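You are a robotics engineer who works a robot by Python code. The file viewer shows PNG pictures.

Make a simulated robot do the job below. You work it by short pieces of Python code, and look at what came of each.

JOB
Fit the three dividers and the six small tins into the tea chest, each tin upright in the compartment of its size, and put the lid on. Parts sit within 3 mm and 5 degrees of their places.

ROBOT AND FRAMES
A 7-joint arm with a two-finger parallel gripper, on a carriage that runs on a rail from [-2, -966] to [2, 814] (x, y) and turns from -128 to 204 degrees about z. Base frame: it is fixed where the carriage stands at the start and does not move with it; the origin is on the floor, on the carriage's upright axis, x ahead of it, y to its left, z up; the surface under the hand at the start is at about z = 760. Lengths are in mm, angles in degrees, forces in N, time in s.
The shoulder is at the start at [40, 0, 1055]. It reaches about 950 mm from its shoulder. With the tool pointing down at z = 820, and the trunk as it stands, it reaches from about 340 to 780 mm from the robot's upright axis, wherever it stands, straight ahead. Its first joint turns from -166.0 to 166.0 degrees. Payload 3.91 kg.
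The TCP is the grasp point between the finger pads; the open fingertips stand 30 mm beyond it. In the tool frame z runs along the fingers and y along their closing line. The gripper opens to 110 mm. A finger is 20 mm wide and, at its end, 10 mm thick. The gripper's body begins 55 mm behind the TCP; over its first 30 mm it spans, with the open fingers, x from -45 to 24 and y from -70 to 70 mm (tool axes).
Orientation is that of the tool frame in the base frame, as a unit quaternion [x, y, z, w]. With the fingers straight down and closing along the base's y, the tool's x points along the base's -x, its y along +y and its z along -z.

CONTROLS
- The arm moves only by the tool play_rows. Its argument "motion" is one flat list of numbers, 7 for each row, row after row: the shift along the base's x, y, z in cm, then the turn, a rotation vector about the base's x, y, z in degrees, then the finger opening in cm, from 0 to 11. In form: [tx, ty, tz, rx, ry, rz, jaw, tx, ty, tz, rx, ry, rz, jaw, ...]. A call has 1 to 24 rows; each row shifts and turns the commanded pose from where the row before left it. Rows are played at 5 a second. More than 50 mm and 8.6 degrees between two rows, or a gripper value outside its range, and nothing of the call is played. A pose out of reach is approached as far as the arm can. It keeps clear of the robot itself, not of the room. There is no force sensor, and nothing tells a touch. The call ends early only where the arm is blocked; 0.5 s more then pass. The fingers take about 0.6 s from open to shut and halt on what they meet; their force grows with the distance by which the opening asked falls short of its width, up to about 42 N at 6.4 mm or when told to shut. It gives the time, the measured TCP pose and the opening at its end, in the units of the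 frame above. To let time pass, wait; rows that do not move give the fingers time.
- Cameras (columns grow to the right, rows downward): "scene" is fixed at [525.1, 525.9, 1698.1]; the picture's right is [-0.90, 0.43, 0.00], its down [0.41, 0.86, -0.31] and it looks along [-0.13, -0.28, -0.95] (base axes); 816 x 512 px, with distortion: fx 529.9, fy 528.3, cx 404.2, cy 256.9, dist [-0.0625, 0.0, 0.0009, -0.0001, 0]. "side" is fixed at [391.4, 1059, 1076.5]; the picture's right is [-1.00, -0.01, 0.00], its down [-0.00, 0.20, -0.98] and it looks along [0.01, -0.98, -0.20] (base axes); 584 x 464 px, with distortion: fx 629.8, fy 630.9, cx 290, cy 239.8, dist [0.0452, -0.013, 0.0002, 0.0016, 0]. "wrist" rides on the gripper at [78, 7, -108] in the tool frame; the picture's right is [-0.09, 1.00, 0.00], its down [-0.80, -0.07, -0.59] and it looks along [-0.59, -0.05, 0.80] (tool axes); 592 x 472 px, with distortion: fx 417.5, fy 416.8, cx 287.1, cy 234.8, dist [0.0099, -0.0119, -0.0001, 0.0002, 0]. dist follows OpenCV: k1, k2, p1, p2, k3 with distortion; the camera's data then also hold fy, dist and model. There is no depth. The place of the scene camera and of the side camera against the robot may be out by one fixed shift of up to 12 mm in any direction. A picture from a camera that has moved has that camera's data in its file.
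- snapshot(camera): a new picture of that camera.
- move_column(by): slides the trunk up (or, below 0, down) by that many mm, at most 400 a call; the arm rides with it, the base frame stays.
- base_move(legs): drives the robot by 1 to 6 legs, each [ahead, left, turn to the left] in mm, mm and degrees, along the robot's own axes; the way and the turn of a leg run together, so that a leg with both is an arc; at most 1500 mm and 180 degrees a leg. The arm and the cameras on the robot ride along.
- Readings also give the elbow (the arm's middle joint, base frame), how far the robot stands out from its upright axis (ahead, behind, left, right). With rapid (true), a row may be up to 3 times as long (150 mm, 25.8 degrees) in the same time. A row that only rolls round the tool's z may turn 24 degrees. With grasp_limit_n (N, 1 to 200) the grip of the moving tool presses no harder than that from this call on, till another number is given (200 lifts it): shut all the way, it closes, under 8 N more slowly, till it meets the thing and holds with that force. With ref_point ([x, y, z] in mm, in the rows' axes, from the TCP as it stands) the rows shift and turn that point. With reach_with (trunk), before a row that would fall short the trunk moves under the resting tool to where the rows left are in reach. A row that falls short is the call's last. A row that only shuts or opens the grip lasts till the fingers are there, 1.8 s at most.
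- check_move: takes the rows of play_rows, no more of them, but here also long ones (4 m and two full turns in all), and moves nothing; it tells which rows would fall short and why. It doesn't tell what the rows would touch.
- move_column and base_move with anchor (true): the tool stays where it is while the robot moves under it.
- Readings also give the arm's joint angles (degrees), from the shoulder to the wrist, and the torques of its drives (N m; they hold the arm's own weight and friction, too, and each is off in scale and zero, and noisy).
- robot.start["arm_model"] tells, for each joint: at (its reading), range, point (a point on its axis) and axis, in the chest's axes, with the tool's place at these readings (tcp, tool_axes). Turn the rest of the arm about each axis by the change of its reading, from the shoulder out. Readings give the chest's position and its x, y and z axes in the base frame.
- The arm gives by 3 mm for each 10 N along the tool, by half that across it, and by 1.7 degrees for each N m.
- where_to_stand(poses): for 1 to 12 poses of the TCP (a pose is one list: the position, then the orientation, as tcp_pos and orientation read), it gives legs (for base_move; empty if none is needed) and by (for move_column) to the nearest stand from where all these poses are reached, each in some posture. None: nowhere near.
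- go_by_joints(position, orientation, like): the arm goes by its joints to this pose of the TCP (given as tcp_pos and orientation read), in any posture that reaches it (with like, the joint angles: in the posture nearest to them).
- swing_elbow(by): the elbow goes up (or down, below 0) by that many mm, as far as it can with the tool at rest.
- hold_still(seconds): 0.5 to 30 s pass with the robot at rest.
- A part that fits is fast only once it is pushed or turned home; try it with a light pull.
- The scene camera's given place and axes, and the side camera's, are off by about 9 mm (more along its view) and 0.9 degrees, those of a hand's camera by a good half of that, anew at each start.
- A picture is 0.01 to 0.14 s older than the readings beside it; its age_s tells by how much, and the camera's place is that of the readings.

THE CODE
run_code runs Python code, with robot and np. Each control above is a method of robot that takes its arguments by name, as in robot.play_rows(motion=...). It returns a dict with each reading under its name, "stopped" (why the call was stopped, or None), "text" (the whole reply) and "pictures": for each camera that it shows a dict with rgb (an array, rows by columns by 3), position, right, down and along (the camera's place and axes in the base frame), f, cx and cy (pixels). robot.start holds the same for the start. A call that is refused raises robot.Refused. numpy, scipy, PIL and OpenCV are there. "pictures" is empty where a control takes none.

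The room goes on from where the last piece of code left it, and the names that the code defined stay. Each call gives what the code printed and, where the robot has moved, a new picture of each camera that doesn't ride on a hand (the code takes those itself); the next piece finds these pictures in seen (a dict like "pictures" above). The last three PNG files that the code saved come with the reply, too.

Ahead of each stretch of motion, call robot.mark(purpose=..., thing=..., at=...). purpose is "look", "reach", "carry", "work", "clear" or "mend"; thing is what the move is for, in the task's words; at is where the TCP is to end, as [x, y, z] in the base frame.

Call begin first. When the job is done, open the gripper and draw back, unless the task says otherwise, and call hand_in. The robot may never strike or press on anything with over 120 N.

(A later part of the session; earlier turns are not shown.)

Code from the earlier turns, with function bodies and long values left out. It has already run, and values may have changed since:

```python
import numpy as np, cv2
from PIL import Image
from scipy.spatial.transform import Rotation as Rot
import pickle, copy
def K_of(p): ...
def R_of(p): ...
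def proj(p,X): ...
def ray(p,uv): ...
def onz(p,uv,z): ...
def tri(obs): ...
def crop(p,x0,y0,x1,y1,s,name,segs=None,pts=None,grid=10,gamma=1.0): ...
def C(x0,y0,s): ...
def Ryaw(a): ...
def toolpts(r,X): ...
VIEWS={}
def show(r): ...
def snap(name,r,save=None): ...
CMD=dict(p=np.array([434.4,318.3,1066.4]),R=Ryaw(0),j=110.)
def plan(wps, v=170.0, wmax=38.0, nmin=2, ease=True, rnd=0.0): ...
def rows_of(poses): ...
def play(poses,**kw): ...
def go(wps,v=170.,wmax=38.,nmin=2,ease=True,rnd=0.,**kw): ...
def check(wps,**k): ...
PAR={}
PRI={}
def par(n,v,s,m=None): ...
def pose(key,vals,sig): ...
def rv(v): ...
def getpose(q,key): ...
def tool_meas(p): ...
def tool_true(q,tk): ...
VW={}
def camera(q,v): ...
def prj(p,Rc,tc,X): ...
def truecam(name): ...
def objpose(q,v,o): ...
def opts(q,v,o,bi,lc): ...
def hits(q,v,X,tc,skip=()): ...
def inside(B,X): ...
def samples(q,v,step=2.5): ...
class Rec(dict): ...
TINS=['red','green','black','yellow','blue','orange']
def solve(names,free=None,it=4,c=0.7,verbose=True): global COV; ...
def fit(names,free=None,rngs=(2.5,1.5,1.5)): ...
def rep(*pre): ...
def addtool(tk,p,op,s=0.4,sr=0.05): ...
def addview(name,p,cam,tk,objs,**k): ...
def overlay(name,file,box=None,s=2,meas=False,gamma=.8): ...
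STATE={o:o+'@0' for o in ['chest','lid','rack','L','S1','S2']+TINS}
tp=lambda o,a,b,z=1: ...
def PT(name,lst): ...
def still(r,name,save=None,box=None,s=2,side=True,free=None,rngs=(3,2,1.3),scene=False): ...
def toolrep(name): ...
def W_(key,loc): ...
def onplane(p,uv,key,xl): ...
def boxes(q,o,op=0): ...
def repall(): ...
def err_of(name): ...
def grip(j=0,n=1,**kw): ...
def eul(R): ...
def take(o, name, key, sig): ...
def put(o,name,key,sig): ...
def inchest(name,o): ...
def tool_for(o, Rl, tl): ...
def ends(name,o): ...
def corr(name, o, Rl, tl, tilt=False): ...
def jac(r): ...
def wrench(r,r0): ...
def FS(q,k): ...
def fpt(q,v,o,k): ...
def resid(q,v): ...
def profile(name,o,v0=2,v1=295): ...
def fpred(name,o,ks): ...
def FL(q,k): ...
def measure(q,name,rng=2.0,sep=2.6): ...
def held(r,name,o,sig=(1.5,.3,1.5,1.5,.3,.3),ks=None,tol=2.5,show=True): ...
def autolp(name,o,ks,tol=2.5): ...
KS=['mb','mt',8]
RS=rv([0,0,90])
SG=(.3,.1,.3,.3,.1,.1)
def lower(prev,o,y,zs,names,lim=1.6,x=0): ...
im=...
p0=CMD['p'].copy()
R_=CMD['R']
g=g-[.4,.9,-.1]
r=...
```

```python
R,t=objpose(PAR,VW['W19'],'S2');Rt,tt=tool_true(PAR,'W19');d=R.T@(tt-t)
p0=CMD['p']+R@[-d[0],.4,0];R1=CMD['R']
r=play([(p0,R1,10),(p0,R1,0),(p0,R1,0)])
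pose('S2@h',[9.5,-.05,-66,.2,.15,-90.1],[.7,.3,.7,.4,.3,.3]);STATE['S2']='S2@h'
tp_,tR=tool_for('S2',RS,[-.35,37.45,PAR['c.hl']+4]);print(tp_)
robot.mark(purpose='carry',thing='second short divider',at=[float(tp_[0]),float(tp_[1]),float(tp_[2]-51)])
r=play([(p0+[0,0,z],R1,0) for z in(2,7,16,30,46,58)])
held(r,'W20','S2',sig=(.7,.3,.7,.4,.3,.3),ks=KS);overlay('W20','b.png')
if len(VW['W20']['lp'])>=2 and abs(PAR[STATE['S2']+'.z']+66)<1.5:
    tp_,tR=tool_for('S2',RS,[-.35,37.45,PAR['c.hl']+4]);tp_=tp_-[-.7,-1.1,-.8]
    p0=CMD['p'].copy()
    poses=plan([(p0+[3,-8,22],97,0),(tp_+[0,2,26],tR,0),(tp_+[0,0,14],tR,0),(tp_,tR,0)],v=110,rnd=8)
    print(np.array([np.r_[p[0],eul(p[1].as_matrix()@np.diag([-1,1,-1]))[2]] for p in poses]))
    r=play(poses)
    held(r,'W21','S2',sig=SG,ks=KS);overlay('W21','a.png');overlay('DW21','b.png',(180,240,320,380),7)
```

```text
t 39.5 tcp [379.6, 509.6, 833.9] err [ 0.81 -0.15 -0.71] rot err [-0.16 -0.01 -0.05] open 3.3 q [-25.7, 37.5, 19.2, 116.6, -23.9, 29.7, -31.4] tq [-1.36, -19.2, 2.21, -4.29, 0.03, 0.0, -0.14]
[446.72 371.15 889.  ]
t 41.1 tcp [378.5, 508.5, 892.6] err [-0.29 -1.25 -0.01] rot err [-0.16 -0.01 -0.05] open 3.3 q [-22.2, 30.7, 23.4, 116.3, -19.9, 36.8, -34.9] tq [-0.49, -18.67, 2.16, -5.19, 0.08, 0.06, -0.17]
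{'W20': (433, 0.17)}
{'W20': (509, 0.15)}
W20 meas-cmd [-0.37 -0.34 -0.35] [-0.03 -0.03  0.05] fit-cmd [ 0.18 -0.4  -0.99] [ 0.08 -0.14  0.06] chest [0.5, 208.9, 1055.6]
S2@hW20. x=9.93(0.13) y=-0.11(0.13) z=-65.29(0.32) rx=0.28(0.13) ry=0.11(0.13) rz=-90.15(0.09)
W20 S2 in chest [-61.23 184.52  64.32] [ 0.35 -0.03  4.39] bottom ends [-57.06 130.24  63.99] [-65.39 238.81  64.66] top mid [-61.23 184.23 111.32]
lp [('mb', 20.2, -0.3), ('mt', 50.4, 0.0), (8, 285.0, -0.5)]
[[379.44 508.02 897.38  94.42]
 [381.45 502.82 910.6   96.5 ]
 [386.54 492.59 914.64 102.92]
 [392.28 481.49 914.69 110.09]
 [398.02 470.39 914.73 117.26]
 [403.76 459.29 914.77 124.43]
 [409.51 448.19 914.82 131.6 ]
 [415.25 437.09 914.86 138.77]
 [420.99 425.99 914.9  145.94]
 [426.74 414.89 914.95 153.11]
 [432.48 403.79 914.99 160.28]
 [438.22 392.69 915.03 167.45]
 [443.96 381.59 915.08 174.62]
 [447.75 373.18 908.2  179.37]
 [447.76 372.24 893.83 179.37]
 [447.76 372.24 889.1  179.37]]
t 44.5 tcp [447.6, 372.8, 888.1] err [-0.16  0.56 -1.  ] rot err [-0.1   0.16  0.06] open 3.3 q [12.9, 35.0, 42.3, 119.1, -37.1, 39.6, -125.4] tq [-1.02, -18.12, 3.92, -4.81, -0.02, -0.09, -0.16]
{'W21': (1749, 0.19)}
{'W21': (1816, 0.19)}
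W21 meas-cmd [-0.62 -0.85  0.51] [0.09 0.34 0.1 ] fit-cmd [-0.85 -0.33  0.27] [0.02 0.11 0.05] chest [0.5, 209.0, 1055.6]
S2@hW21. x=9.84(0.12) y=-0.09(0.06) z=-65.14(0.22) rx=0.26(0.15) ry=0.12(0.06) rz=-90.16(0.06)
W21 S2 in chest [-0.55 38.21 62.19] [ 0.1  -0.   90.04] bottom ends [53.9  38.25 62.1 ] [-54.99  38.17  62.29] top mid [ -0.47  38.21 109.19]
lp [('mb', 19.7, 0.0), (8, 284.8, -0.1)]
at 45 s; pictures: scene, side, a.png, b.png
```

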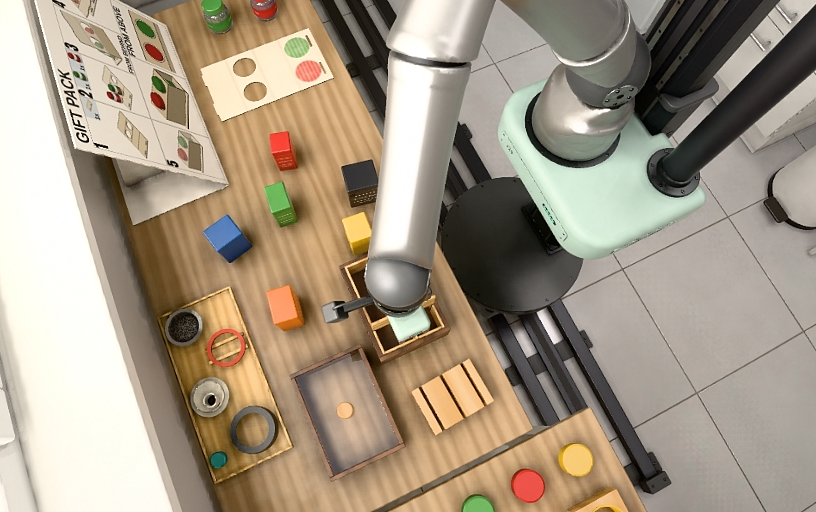

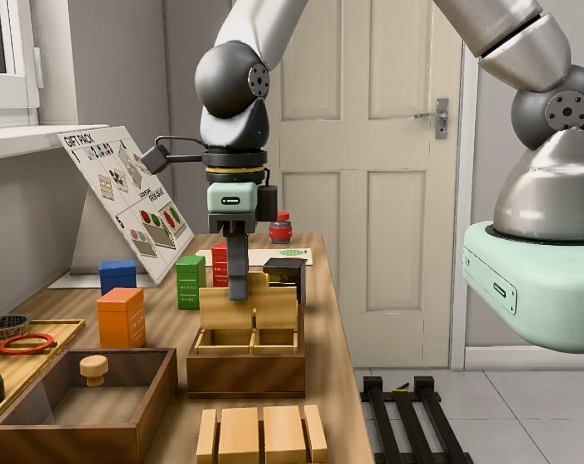

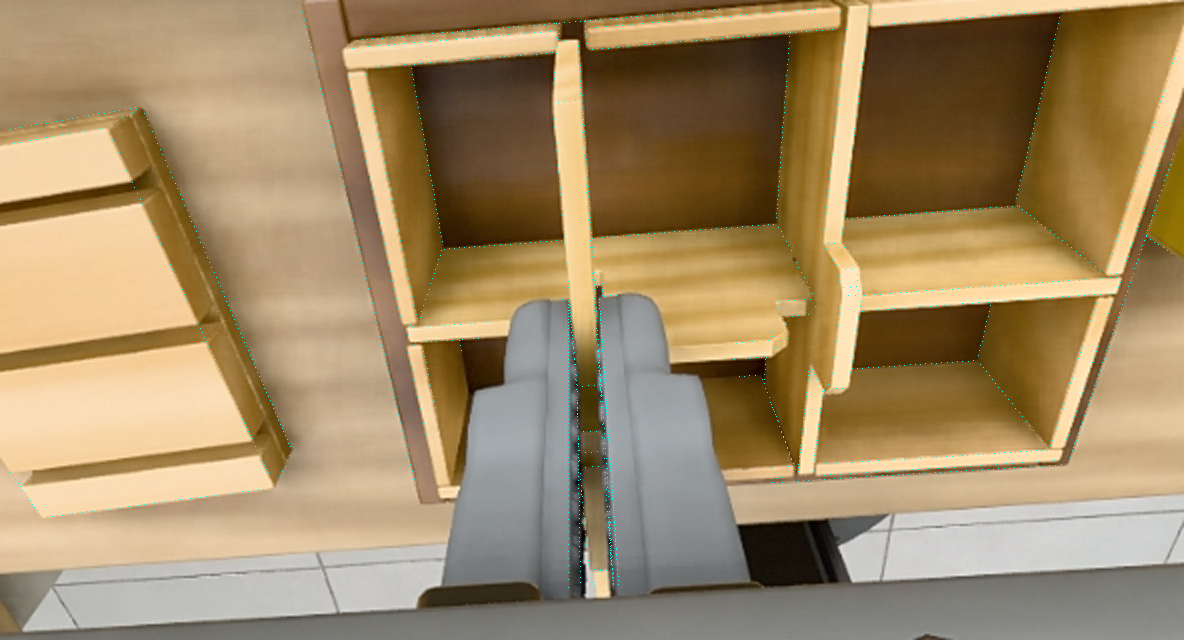

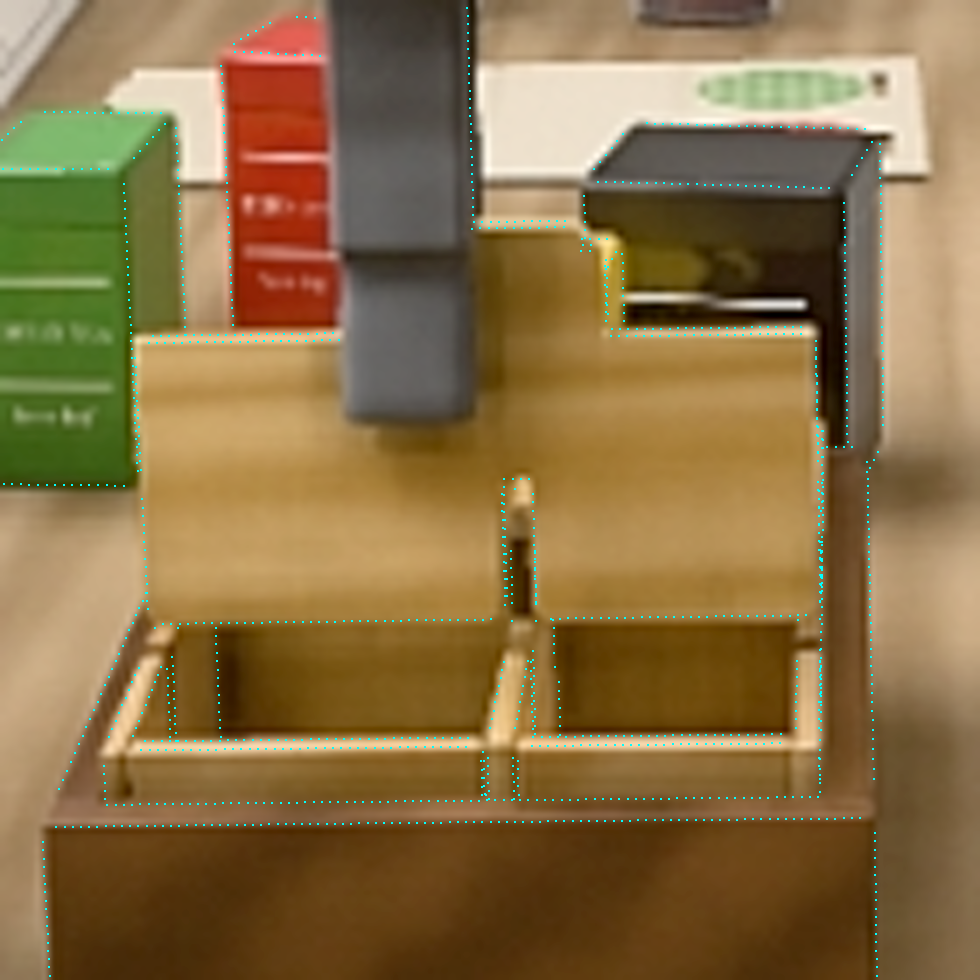

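```python
fit(['W21','DW21'],free=['nW21.','S2@hW21.','L@c','S1@c'],rngs=(1.5,1.2));ends('W21','S2');ends('W21','L');ends('W21','S1')
p_,R_=corr('W21','S2',RS,[-.45,37.45,51.5]);print(p_-CMD['p'])
r=play([(p_+[0,0,9],R_,0),(p_+[0,0,6],R_,0),(p_+[0,0,3],R_,0),(p_,R_,0)])
held(r,'W22','S2',sig=SG,ks=KS);print(wrench(r,VIEWS['W21']['r']))
n='W22'
if inchest('W22','S2')[1][2]<53:
    n,ok=lower('W22','S2',37.45,[44.5],['W23'],x=-.4)
    print(wrench(VIEWS[n]['r'],VIEWS['W22']['r']))
    if ok:
        n,ok=lower('W23','S2',37.45,[PAR['c.hf']-.3],['W24'],x=-.2);print(wrench(VIEWS[n]['r'],VIEWS['W22']['r']))
overlay(n,'a.png');overlay('D'+n,'b.png',(180,260,320,380),7)
```

```text
{'W21': (1821, 0.16), 'DW21': (279, 0.2)}
W21 S2 in chest [-0.54 38.18 61.75] [-0.19 -0.03 90.03] bottom ends [53.91 38.21 61.93] [-54.98  38.15  61.57] top mid [ -0.69  38.15 108.75]
W21 L in chest [-5.56 -0.22 10.13] [-0.03 -0.11 -0.02] bottom ends [ -5.6  -81.08  10.17] [-5.53 80.64 10.1 ] top mid [-5.66 -0.2  57.13]
W21 S1 in chest [  0.34 -15.82   9.69] [-0.   -0.16 89.91] bottom ends [ 54.78 -15.91   9.69] [-54.11 -15.73   9.68] top mid [  0.33 -15.95  56.69]
[  0.08  -0.73 -10.25]
t 45.6 tcp [447.3, 372.4, 877.7] err [-0.54  0.89 -1.15] rot err [-0.1   0.28  0.09] open 3.3 q [12.0, 36.0, 41.1, 119.3, -38.4, 38.5, -124.4] tq [-0.96, -16.96, 3.64, -4.53, -0.07, -0.13, -0.12]
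{'W22': (1767, 0.18)}
{'W22': (1835, 0.18)}
W22 meas-cmd [-1.79 -0.41 -0.77] [0.03 0.18 0.11] fit-cmd [-1.39 -0.17 -0.12] [0.05 0.09 0.1 ] chest [0.5, 209.0, 1055.6]
S2@hW22. x=9.85(0.11) y=-0.11(0.06) z=-65.45(0.25) rx=0.06(0.16) ry=0.13(0.07) rz=-90.17(0.06)
W22 S2 in chest [-0.99 37.68 51.24] [-0.12 -0.02 90.06] bottom ends [53.46 37.73 51.35] [-55.43  37.62  51.12] top mid [-1.09 37.66 98.24]
lp [('mb', 19.8, -0.2), (8, 285.0, -0.6)]
[-0.85 -0.56  3.19  0.15 -0.05  0.04]
step [ 0.58 -0.24 -6.74]
t 46.5 tcp [449.0, 371.6, 869.6] err [ 0.57  0.33 -2.52] rot err [ 0.01 -0.07  0.03] open 3.3 q [11.3, 36.7, 40.1, 119.5, -39.4, 37.4, -123.6] tq [-0.93, -18.07, 3.61, -4.54, -0.08, -0.08, -0.12]
{'W23': (1787, 0.16)}
{'W23': (1860, 0.17)}
W23 meas-cmd [-0.56  0.22 -0.73] [0.08 0.02 0.02] fit-cmd [-0.97 -0.43 -0.87] [0.06 0.01 0.06] chest [0.3, 208.9, 1055.5]
S2@hW23. x=9.75(0.21) y=-0.10(0.07) z=-65.21(0.21) rx=0.17(0.20) ry=0.10(0.07) rz=-90.16(0.06)
W23 S2 in chest [ 0.22 37.2  43.97] [-0.1  -0.06 89.97] bottom ends [54.66 37.17 44.07] [-54.23  37.24  43.87] top mid [ 0.13 37.16 90.97]
lp [('mb', 21.1, -1.7), ('mt', 50.1, 0.1), (8, 285.1, -0.6)]
[ 1.46  1.04 -2.53 -0.15  0.29  0.  ]
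step [ -0.42   0.26 -34.6 ]
t 48.1 tcp [448.7, 371.7, 836.3] err [ 0.69  0.18 -1.21] rot err [ 0.01 -0.07  0.11] open 3.3 q [8.1, 40.2, 36.0, 119.6, -43.5, 33.5, -120.1] tq [-0.7, -18.66, 3.78, -4.0, -0.01, 0.03, -0.11]
{'W24': (1660, 0.18)}
{'W24': (1703, 0.18)}
W24 meas-cmd [-1.24 -1.03  0.58] [ 0.03 -0.04  0.06] fit-cmd [-1.02 -0.52  0.03] [ 0.1  -0.18  0.04] chest [0.5, 209.0, 1055.6]
S2@hW24. x=9.72(0.21) y=-0.08(0.07) z=-65.10(0.20) rx=0.20(0.21) ry=0.07(0.07) rz=-90.12(0.06)
W24 S2 in chest [-0.01 37.39 10.35] [-0.26 -0.14 90.02] bottom ends [54.44 37.41 10.6 ] [-54.45  37.37  10.1 ] top mid [-0.22 37.28 57.35]
lp [('mt', 50.1, 0.0), (8, 285.1, -0.5)]
[ 3.56  2.29 -4.71 -0.37  0.57  0.01]
at 48 s; pictures: scene, side, a.png, b.png
```

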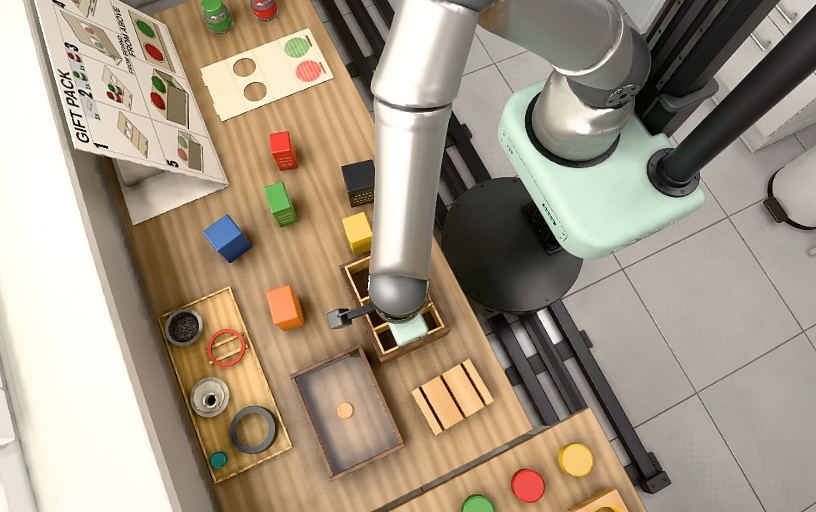

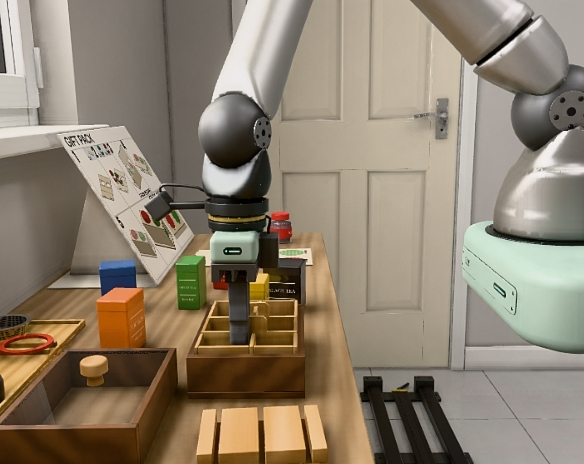

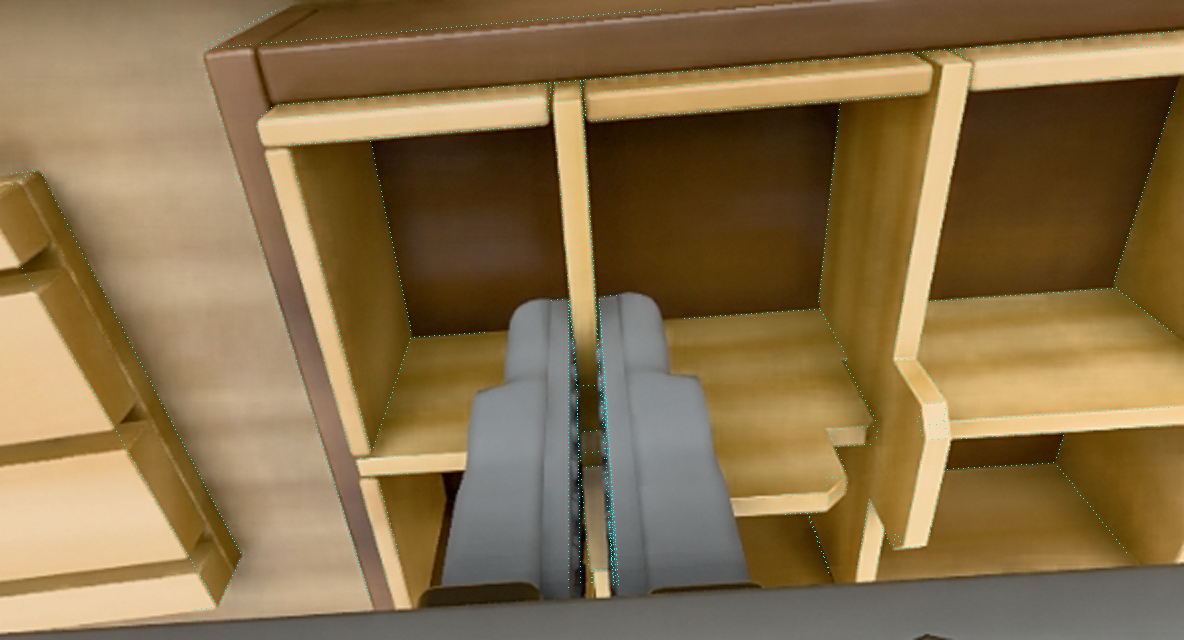

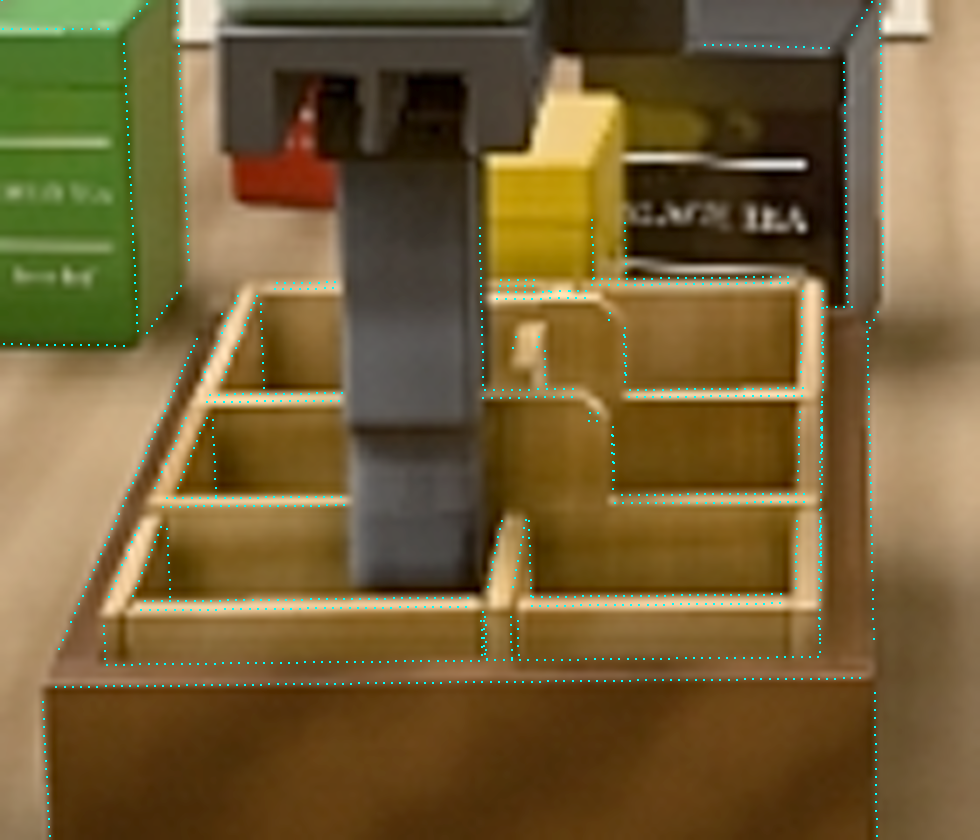

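```python
src9=r'''
def yaw_of(R): return eul(R.as_matrix()@np.diag([-1.,1,-1]))[2]
def ptab(poses): print(np.array([np.r_[p[0],yaw_of(p[1]),p[2]] for p in poses]).round(1).tolist())
def chk(poses):
    t=robot.check_move(motion=[float(x) for row in rows_of(poses[:24]) for x in row])['text'];print(t);return t.startswith('every row')
def grasp_pose(o,rel,depth,off=(0,0)):
    key=STATE[o];return W_(key,[off[0],off[1],PAR[o+'.h']-depth+30]),PAR[key+'.rz']+rel
def tcp_in(name,o):
    R,t=objpose(PAR,VW[name],o);Rt,tt=tool_true(PAR,name);return R.T@(tt-t),np.array(eul(R.T@Rt@np.diag([-1.,1,-1])))
def at_tin(r,name,o):
    # tool pose from everything but the tin, then the tin's place with it
    still(r,name,side=False,rngs=(4,2.5,1.5));k=STATE[o]
    for a in('x','y','rz'): PRI[k+'.'+a]=(PAR[k+'.'+a],.7)
    fit([name],free=['n'+name+'.',k+'.'],rngs=(2.5,1.5));toolrep(name);print('tcp in tin',*tcp_in(name,o))
COMP=dict(orange=(-29.5,-47.6),yellow=(-29.5,10.9),red=(-29.5,58.5),black=(23.6,-47.6),blue=(23.6,10.9),green=(23.6,58.5))
def tinrep(name,o):
    R,t=inchest(name,o);print(name,o,'off its place',t-[*COMP[o],PAR['c.hf']],np.array(eul(R)));return R,t
def heldtin(r,name,o,sig=(.7,.3,.7,.5,.3,.4)):
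    old=STATE[o];key=o+'@h'+name;pose(key,[PAR[old+'.'+a] for a in('x','y','z','rx','ry','rz')],sig);STATE[o]=key
    p=robot.snapshot(camera='wrist')['pictures']['wrist'];VIEWS[name]=dict(p=p,r={k:v for k,v in r.items() if k!='pictures'},cmd=copy.deepcopy(CMD))
    addtool(name,p,r['opening'],s=.7,sr=.1);addview(name,p,'wrist',name,STATE,nofit=[o])
    addview('D'+name,robot.snapshot(camera='side')['pictures']['side'],'side',name,STATE,nofit=[a for a in STATE if a not in(o,'chest')])
    fr=['n'+name+'.',key+'.'];fit([name],free=fr[:1],rngs=(4,2.5,1.5));VW[name]['nofit']=[]
    fit([name,'D'+name],free=fr,rngs=(3,2,1.5));toolrep(name);rep(key+'.')
'''
exec(src9)
# the easel's near edge, to keep clear of it
ps,pd=truecam('S0'),truecam('D0')
print('easel',tri([(ps,(228.5,185)),(pd,(156,285))]),tri([(ps,(73,150)),(pd,(57,135))]))
for o in TINS: rep(o+'.',o+'@0.')
robot.mark(purpose='clear',thing='second short divider',at=[448,371,885])
p0=CMD['p']+[0,0,-.4];R_=CMD['R']
r=play([(p0,R_,15)])
put('S2','W24','S2@c',[.6,.6,.6,.3,.6,.3]);PAR['S2@c.z']=9.9
g,yw=grasp_pose('yellow',180,18,(-5,0));g=g-[-.8,-.8,0];print(g,yw)
robot.mark(purpose='reach',thing='yellow tin',at=[float(x) for x in g])
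poses=plan([(p0+[0,0,48],R_,18),(g+[1,20,42],yw,60),(g+[0,0,32],yw,60),(g,yw,60)],v=140,rnd=10);ptab(poses)
if r['opening']>8 and chk(poses):
    r=play(poses);at_tin(r,'W25','yellow');overlay('W25','a.png',meas=True)
```

```text
easel (array([624.57,  -7.29, 765.29]), [array([-0.3,  0.2]), array([ 0.5, -0. ])]) (array([ 775.05,   -5.75, 1025.34]), [array([ 2.1, -1.4]), array([-2.3, -0.1])])
red. w=34.07(0.00) d=39.48(0.00) h=72.81(0.00)
red@0. x=503.21(0.00) y=-9.15(0.00) z=0.00(0.00) rx=0.00(0.00) ry=0.00(0.00) rz=-15.85(0.00)
green. w=33.80(0.00) d=51.59(0.00) h=72.26(0.00)
green@0. x=547.09(0.00) y=90.11(0.00) z=0.00(0.00) rx=0.00(0.00) ry=0.00(0.00) rz=-5.10(0.00)
black. w=56.54(0.00) d=51.96(0.00) h=72.37(0.00)
black@0. x=398.92(0.00) y=113.50(0.00) z=0.00(0.00) rx=0.00(0.00) ry=0.00(0.00) rz=-9.73(0.00)
yellow. w=39.49(0.00) d=46.16(0.00) h=72.09(0.00)
yellow@0. x=443.29(0.00) y=201.71(0.00) z=0.00(0.00) rx=0.00(0.00) ry=0.00(0.00) rz=-5.64(0.00)
blue. w=51.01(0.00) d=44.83(0.00) h=73.54(0.00)
blue@0. x=655.89(0.00) y=111.89(0.00) z=0.00(0.00) rx=0.00(0.00) ry=0.00(0.00) rz=14.00(0.00)
orange. w=39.30(0.00) d=56.00(0.00) h=72.99(0.00)
orange@0. x=609.30(0.00) y=271.94(0.00) z=0.00(0.00) rx=0.00(0.00) ry=0.00(0.00) rz=-7.45(0.00)
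t 48.7 tcp [448.2, 370.5, 835.2] err [ 0.19 -1.02 -1.91] rot err [-0.1  -0.18  0.11] open 15.2 q [8.0, 40.3, 35.9, 119.6, -43.6, 33.4, -120.0] tq [-0.27, -18.41, 3.77, -3.82, -0.03, -0.03, -0.14]
[439.12 203.   846.11] 174.35855164438436
[[448.0, 371.5, 844.3, 179.3, 15.4], [448.0, 371.5, 865.4, 179.3, 16.8], [447.6, 363.2, 885.1, 179.0, 20.3], [446.1, 335.5, 885.8, 178.1, 28.2], [444.6, 307.6, 886.4, 177.2, 36.1], [443.1, 279.8, 887.0, 176.3, 43.9], [441.7, 251.9, 887.5, 175.3, 51.8], [440.2, 224.3, 887.1, 174.4, 59.7], [439.2, 203.8, 873.1, 174.4, 60.0], [439.1, 203.0, 852.9, 174.4, 60.0], [439.1, 203.0, 846.1, 174.4, 60.0]]
every row is in reach
t 51.5 tcp [439.3, 202.3, 845.7] err [ 0.18 -0.7  -0.41] rot err [ 0.11 -0.01  0.25] open 59.8 q [32.0, 35.4, 36.0, 126.8, -42.4, 30.1, -137.7] tq [-0.69, -17.1, 3.47, -3.86, -0.01, 0.02, -0.07]
{'W25': (1114, 0.19)}
W25 meas-cmd [-0.98 -0.71 -0.75] [ 0.29 -0.08  0.23] fit-cmd [-0.42 -0.99 -0.59] [ 0.2  -0.23  0.33] chest [0.3, 208.9, 1055.6]
{'W25': (1078, 0.17)}
W25 meas-cmd [-0.98 -0.71 -0.75] [ 0.29 -0.08  0.23] fit-cmd [-0.46 -0.94 -0.62] [ 0.19 -0.21  0.31] chest [0.3, 208.9, 1055.6]
tcp in tin [-4.32 -0.25 83.47] [ -0.21   0.19 179.56]
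at 51 s; pictures: scene, side, a.png
```

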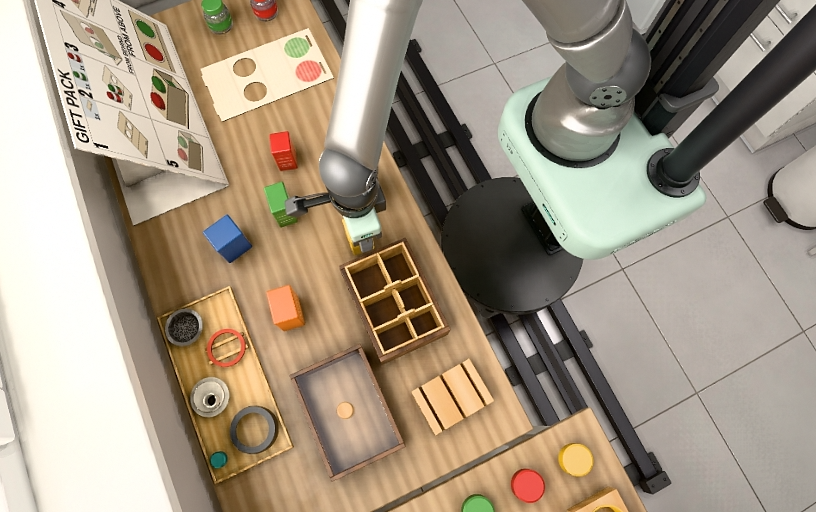

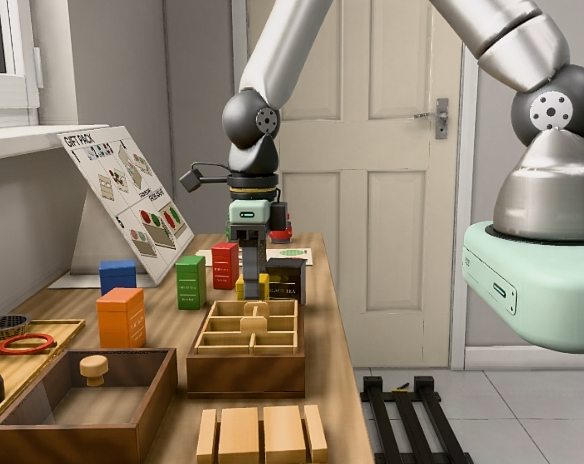

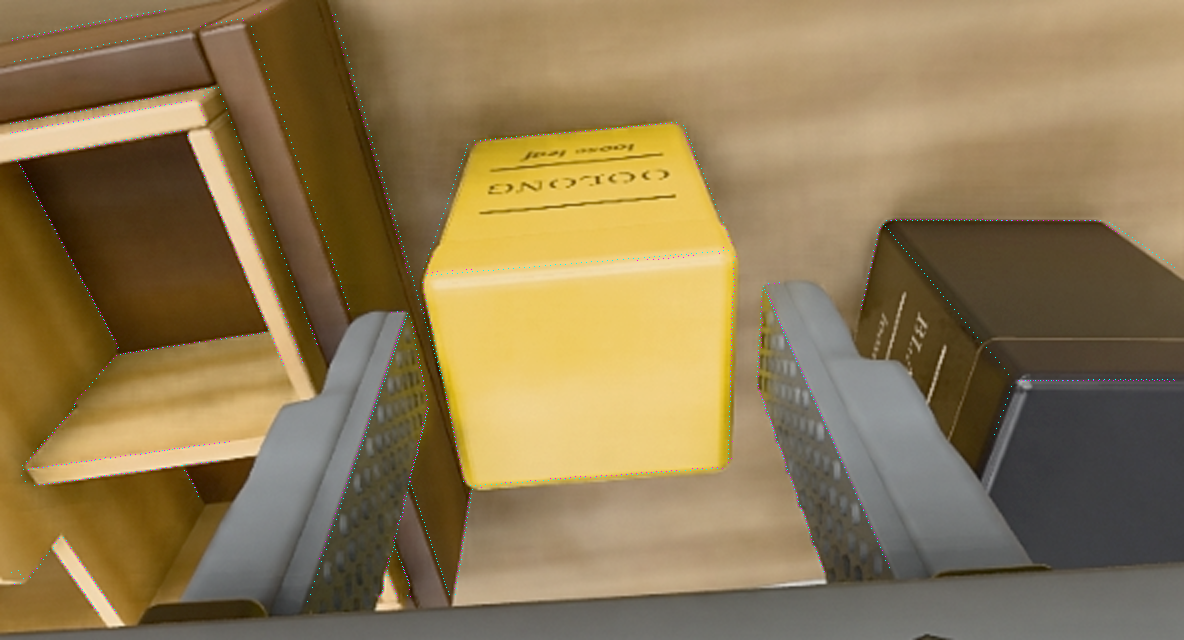

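```python
src10=r'''
def close_on(name,o,lim=25):
    R,t=objpose(PAR,VW[name],o);Rt,tt=tool_true(PAR,name);d=(Rt.T@(t-tt))[1]
    dz=tcp_in(name,o)[1][2];dz=(dz+45)%90-45
    p0=CMD['p']+Rt[:,1]*d*[1,1,0];R1=Rot.from_euler('z',-dz,degrees=True)*CMD['R']
    r=play([(p0,R1,0),(p0,R1,0)],grasp_limit_n=lim) if abs(d)>.6 or abs(dz)>.8 else grip(0,grasp_limit_n=lim)
    key=o+'@h';take(o,name,key,[.5,.3,.5,.3,.3,.4])
    rz=round(PAR[key+'.rz']/90)*90
    for k,v_ in (('y',0),('rz',rz),('ry' if rz%180 else 'rx',0)): PAR[key+'.'+k]=v_;PRI[key+'.'+k]=(v_,.3)
    rep(key+'.');return r
def carry(o,rot,zh,pre=(0,0,0),zc=95,v=170):
    tp_,tR=tool_for(o,rv([0,0,rot]),[*COMP[o],zh]);tR=Ryaw(yaw_of(tR));tp_=tp_-np.array(pre)
    robot.mark(purpose='carry',thing=o+' tin',at=[float(tp_[0]),float(tp_[1]),float(tp_[2]-zh+10)])
    p0=CMD['p'].copy();z=tp_[2]-zh+zc;d=tp_-p0;d[2]=0;u=d/np.linalg.norm(d)
    y0=yaw_of(CMD['R']);y1=y0+(yaw_of(tR)-y0+180)%360-180
    poses=[(p0+[0,0,2],CMD['R'],0)]
    sv=dict(CMD);CMD['p']=p0+[0,0,2]
    poses+=plan([(np.r_[p0[:2],z-22],y0,0),(np.r_[p0[:2]+u[:2]*12,z+3],y0+(y1-y0)*.04,0),(np.r_[tp_[:2]-u[:2]*6,z+3],y1,0),(np.r_[tp_[:2],max(tp_[2]+4,z-10)],y1,0),(tp_,y1,0)],v=v,wmax=40,rnd=7)
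    CMD.update(sv);ptab(poses);return poses
'''
exec(src10)
r=close_on('W25','yellow')
poses=carry('yellow',0,80,pre=(-.7,-.3,0),zc=92)
if 40<r['opening']<49 and chk(poses):
    r=play(poses);heldtin(r,'W26','yellow');tinrep('W26','yellow');overlay('W26','a.png',meas=True);overlay('DW26','b.png',(180,220,320,380),6)
```

```text
t 52.2 tcp [439.2, 202.3, 845.7] err [ 0.08 -0.7  -0.41] rot err [ 0.11 -0.01  0.25] open 46.3 q [32.0, 35.4, 36.0, 126.8, -42.4, 30.1, -137.7] tq [-0.81, -17.02, 3.37, -4.06, -0.03, 0.01, -0.15]
yellow@h. x=-4.04(0.00) y=0.00(0.00) z=-83.48(0.00) rx=0.00(0.00) ry=0.19(0.00) rz=-180.00(0.00)
[[439.1, 203.0, 848.1, 174.4, 0.0], [439.1, 203.0, 855.3, 174.4, 0.0], [439.1, 203.0, 876.5, 174.4, 0.0], [439.1, 203.0, 907.1, 174.4, 0.0], [436.8, 212.5, 935.6, 174.5, 0.0], [430.2, 239.5, 940.5, 175.5, 0.0], [422.9, 269.4, 940.5, 176.6, 0.0], [415.6, 299.4, 940.5, 177.7, 0.0], [408.4, 329.0, 940.5, 178.8, 0.0], [404.7, 344.0, 931.9, 179.2, 0.0], [404.3, 345.7, 925.5, 179.2, 0.0]]
every row is in reach
t 54.8 tcp [404.6, 346.3, 925.4] err [ 0.28  0.61 -0.09] rot err [-0.11  0.12 -0.02] open 46.3 q [22.2, 25.8, 49.8, 127.3, -31.4, 39.9, -129.4] tq [-0.41, -13.87, 3.3, -4.98, -0.03, -0.05, -0.13]
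{'W26': (1349, 0.11)}
{'W26': (1560, 0.1), 'DW26': (302, 0.17)}
W26 meas-cmd [-1.06  0.54 -0.21] [ 0.05  0.13 -0.06] fit-cmd [-0.7   0.    0.39] [-0.02 -0.03 -0.2 ] chest [0.5, 209.0, 1055.6]
yellow@hW26. x=-4.34(0.14) y=0.02(0.22) z=-82.88(0.22) rx=-0.07(0.20) ry=-0.06(0.14) rz=-179.71(0.22)
W26 yellow off its place [ 0.06  0.24 71.32] [-0.09 -0.09  0.09]
at 55 s; pictures: scene, side, a.png, b.png
```

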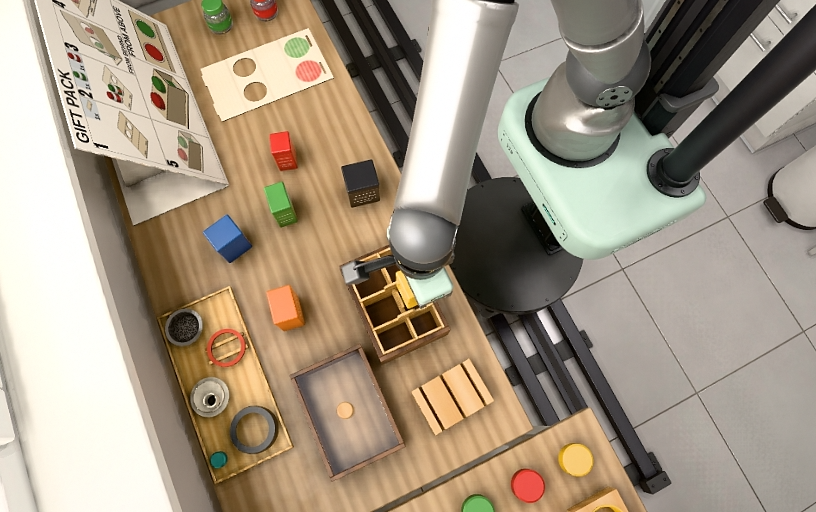

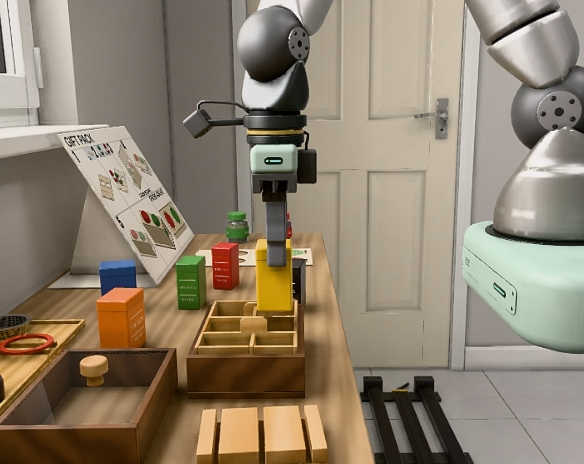

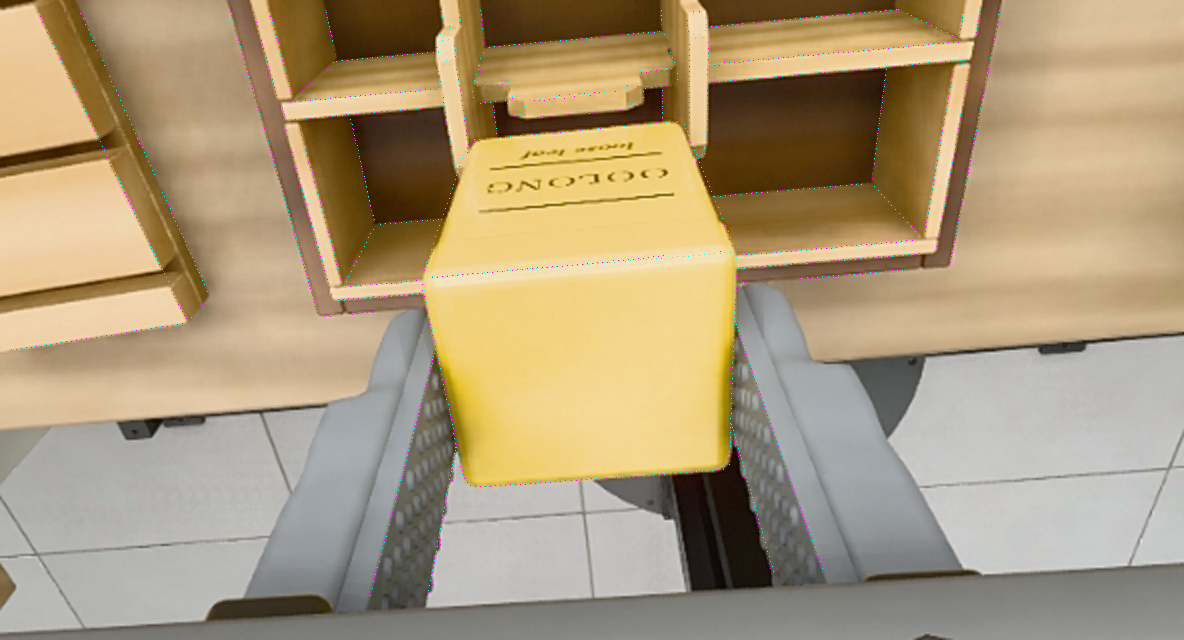

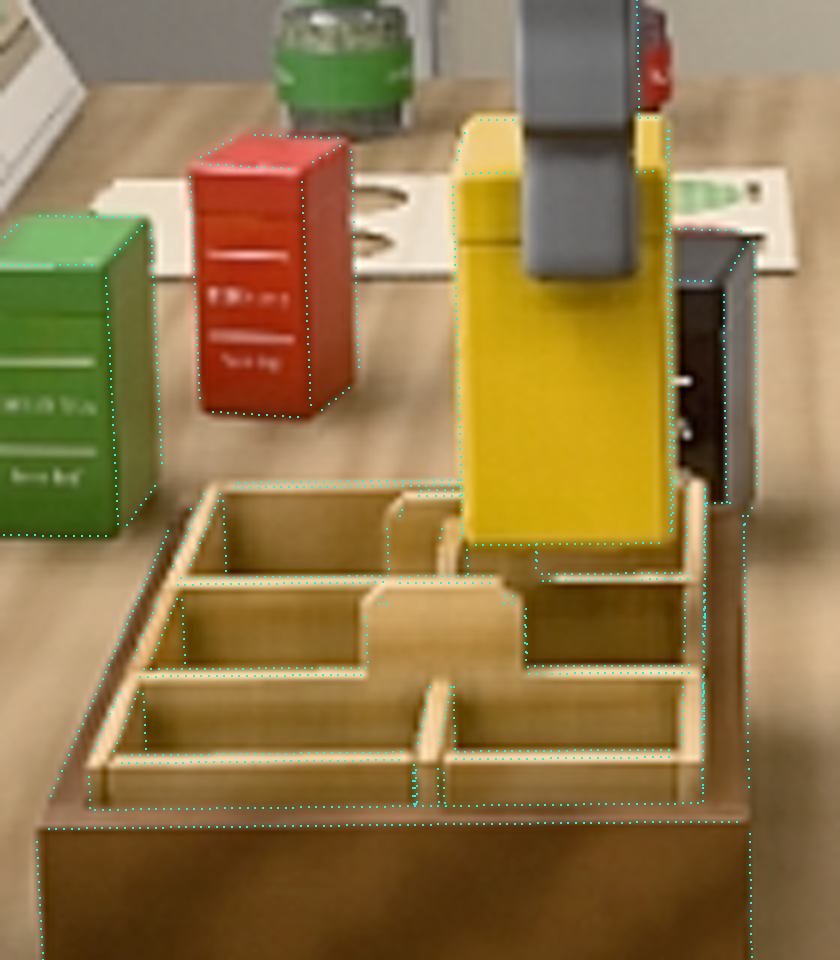

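```python
src11=r'''
def sink(prev,o,rot,names,zs=(51,9.5),dxy=(0,0)):
    for z,n in zip(zs,names):
        p_,R_=corr(prev,o,rv([0,0,rot]),[COMP[o][0]+dxy[0],COMP[o][1]+dxy[1],z]);p0=CMD['p'].copy();print('step',p_-p0)
        r=go([(np.r_[p_[:2],p0[2]-3],R_,0),(p_,R_,0)],v=55)
        heldtin(r,n,o,sig=(.4,.2,.6,.3,.2,.3));R,t=tinrep(n,o);prev=n
        if t[2]>z+2 or r['stopped']: print('held back');return n,False
    return n,True
'''
exec(src11)
n,ok=sink('W26','yellow',0,['W27','W28']);overlay(n,'a.png')
```

```text
step [ -0.06  -0.23 -29.98]
t 56.1 tcp [404.7, 345.3, 894.7] err [ 0.44 -0.16 -0.81] rot err [-0.11  0.12  0.07] open 46.3 q [18.4, 29.4, 45.3, 128.1, -36.4, 36.0, -125.3] tq [-0.93, -15.07, 3.05, -4.88, -0.02, 0.1, -0.05]
{'W27': (1479, 0.12)}
{'W27': (1673, 0.11), 'DW27': (268, 0.2)}
W27 meas-cmd [-0.49 -0.73 -0.47] [-0.03  0.17  0.08] fit-cmd [-0.61 -0.95 -0.14] [ 0.04 -0.09 -0.08] chest [0.6, 209.0, 1055.6]
yellow@hW27. x=-4.20(0.23) y=0.01(0.16) z=-82.97(0.23) rx=-0.06(0.15) ry=-0.02(0.16) rz=-179.65(0.21)
W27 yellow off its place [ 0.05 -0.84 40.72] [-0.01 -0.11  0.18]
step [ -0.04   0.85 -40.88]
t 57.7 tcp [404.4, 346.0, 855.9] err [ 0.18 -0.31  1.27] rot err [-0.   -0.    0.25] open 46.3 q [13.1, 33.9, 39.0, 128.7, -42.9, 31.1, -119.7] tq [-0.21, -15.39, 3.1, -3.1, 0.03, -0.14, -0.14]
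{'W28': (1744, 0.12)}
{'W28': (1924, 0.13), 'DW28': (258, 0.2)}
W28 meas-cmd [-0.59 -0.92  1.46] [ 0.03 -0.01  0.21] fit-cmd [-1.1  -0.63  0.92] [ 0.11 -0.19  0.16] chest [0.3, 208.9, 1055.7]
yellow@hW28. x=-4.42(0.25) y=-0.04(0.17) z=-83.69(0.26) rx=-0.07(0.15) ry=-0.13(0.16) rz=-179.40(0.22)
W28 yellow off its place [-0.12  0.48  0.18] [ 0.04 -0.32  0.49]
at 58 s; pictures: scene, side, a.png
```

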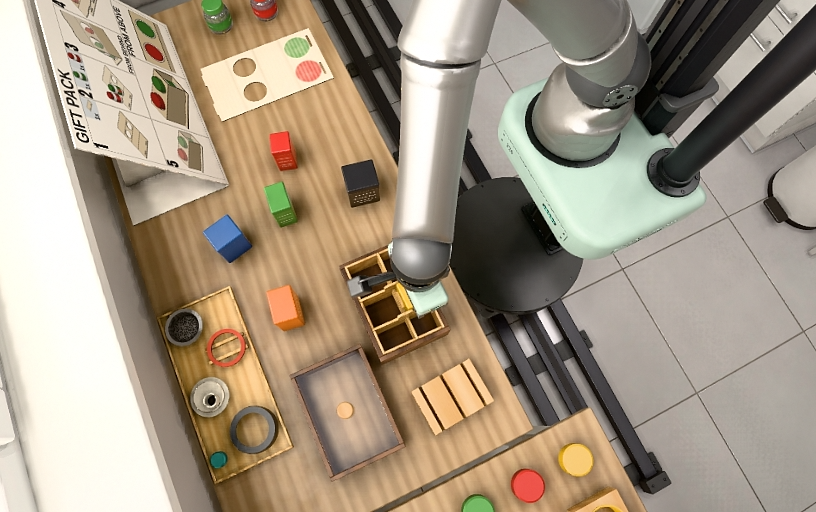

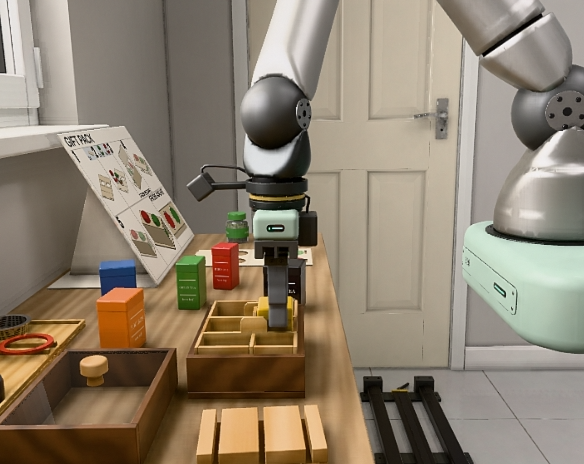

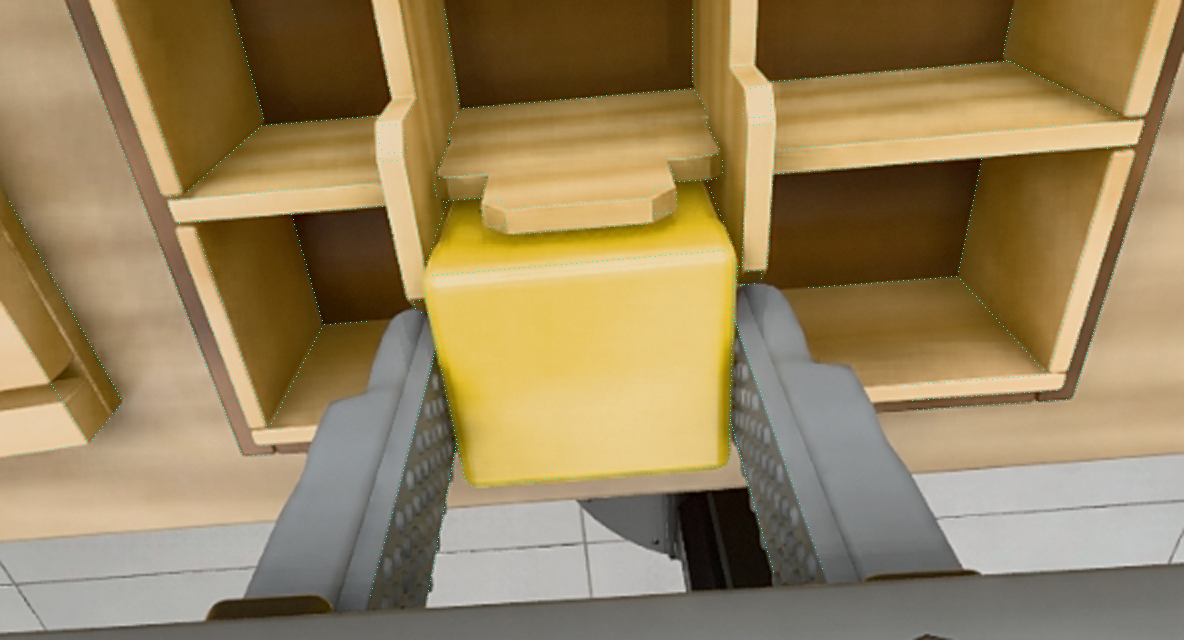

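```python
src12=r'''
def letgo_and_reach(o,name,nxt,rel,wid,depth=18,off=(0,0),pre=(0,0,0),extra=9,v=190,dry=False):
    p0=CMD['p'].copy();R_=CMD['R'];j0=VIEWS[name]['r']['opening']+extra;y0=yaw_of(R_)
    g,yw=grasp_pose(nxt,rel,depth,off);g=g-np.array(pre);j=wid+16
    d=g-p0;d[2]=0;u=d/np.linalg.norm(d);zt_=893.
    sv=dict(CMD);CMD['j']=j0
    poses=plan([(np.r_[p0[:2],zt_-8],y0,j0),(np.r_[p0[:2]+u[:2]*10,zt_+3],y0+((yw-y0+180)%360-180)*.03,j0),(np.r_[g[:2]-u[:2]*12,zt_],yw,j),(np.r_[g[:2],876],yw,j),(g,yw,j)],v=v,wmax=40,rnd=8)
    CMD.update(sv);ptab(poses)
    if not chk(poses) or dry: return None
    robot.mark(purpose='clear',thing=o+' tin',at=[float(p0[0]),float(p0[1]),zt_])
    r=grip(j0);put(o,name,o+'@c',[1,1,1,.5,.5,1])
    if r['opening']<j0-3: r=grip(j0)
    robot.mark(purpose='reach',thing=nxt+' tin',at=[float(x) for x in g])
    return play(poses)
'''
exec(src12)
r=letgo_and_reach('yellow','W28','red',180,40,pre=(0,-1,-.5))
if r: at_tin(r,'W29','red');overlay('W29','a.png',meas=True)
```

```text
[[404.2, 346.3, 863.9, 178.9, 55.3], [405.4, 342.2, 889.5, 178.8, 55.3], [414.5, 309.5, 895.8, 177.3, 55.4], [424.4, 274.0, 895.4, 175.8, 55.4], [434.3, 238.5, 895.1, 174.3, 55.5], [444.3, 202.9, 894.8, 172.7, 55.6], [454.2, 167.4, 894.5, 171.2, 55.7], [464.1, 131.8, 894.2, 169.7, 55.7], [474.0, 96.3, 893.8, 168.2, 55.8], [484.0, 60.8, 893.5, 166.6, 55.9], [493.9, 25.2, 893.2, 165.1, 56.0], [502.2, -4.4, 881.4, 164.2, 56.0], [503.2, -8.1, 856.0, 164.2, 56.0], [503.2, -8.1, 847.3, 164.2, 56.0]]
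every row is in reach
t 58.3 tcp [403.8, 345.2, 853.7] err [-0.42 -1.11 -0.93] rot err [-0.   -0.    0.25] open 55.6 q [13.0, 34.0, 38.9, 128.8, -43.1, 30.8, -119.6] tq [-0.75, -16.2, 3.05, -3.92, 0.12, 0.05, -0.1]
t 61.5 tcp [502.6, -8.5, 846.5] err [-0.61 -0.35 -0.83] rot err [-0.21  0.15  0.11] open 55.6 q [51.9, 45.6, 35.6, 105.0, -38.5, 42.1, -159.0] tq [-0.34, -21.78, 4.22, -4.3, -0.03, -0.17, -0.15]
{'W29': (624, 0.19)}
W29 meas-cmd [-1.88  0.52 -0.62] [ 0.1  -0.03 -0.13] fit-cmd [-1.8  -0.56 -1.69] [ 0.09 -0.05 -0.09] chest [0.4, 208.9, 1055.6]
{'W29': (659, 0.17)}
W29 meas-cmd [-1.88  0.52 -0.62] [ 0.1  -0.03 -0.13] fit-cmd [-1.93 -0.91 -1.3 ] [ 0.07 -0.06 -0.15] chest [0.4, 208.9, 1055.6]
tcp in tin [-1.55 -0.14 84.01] [ -0.08   0.04 179.35]
at 62 s; pictures: scene, side, a.png
```

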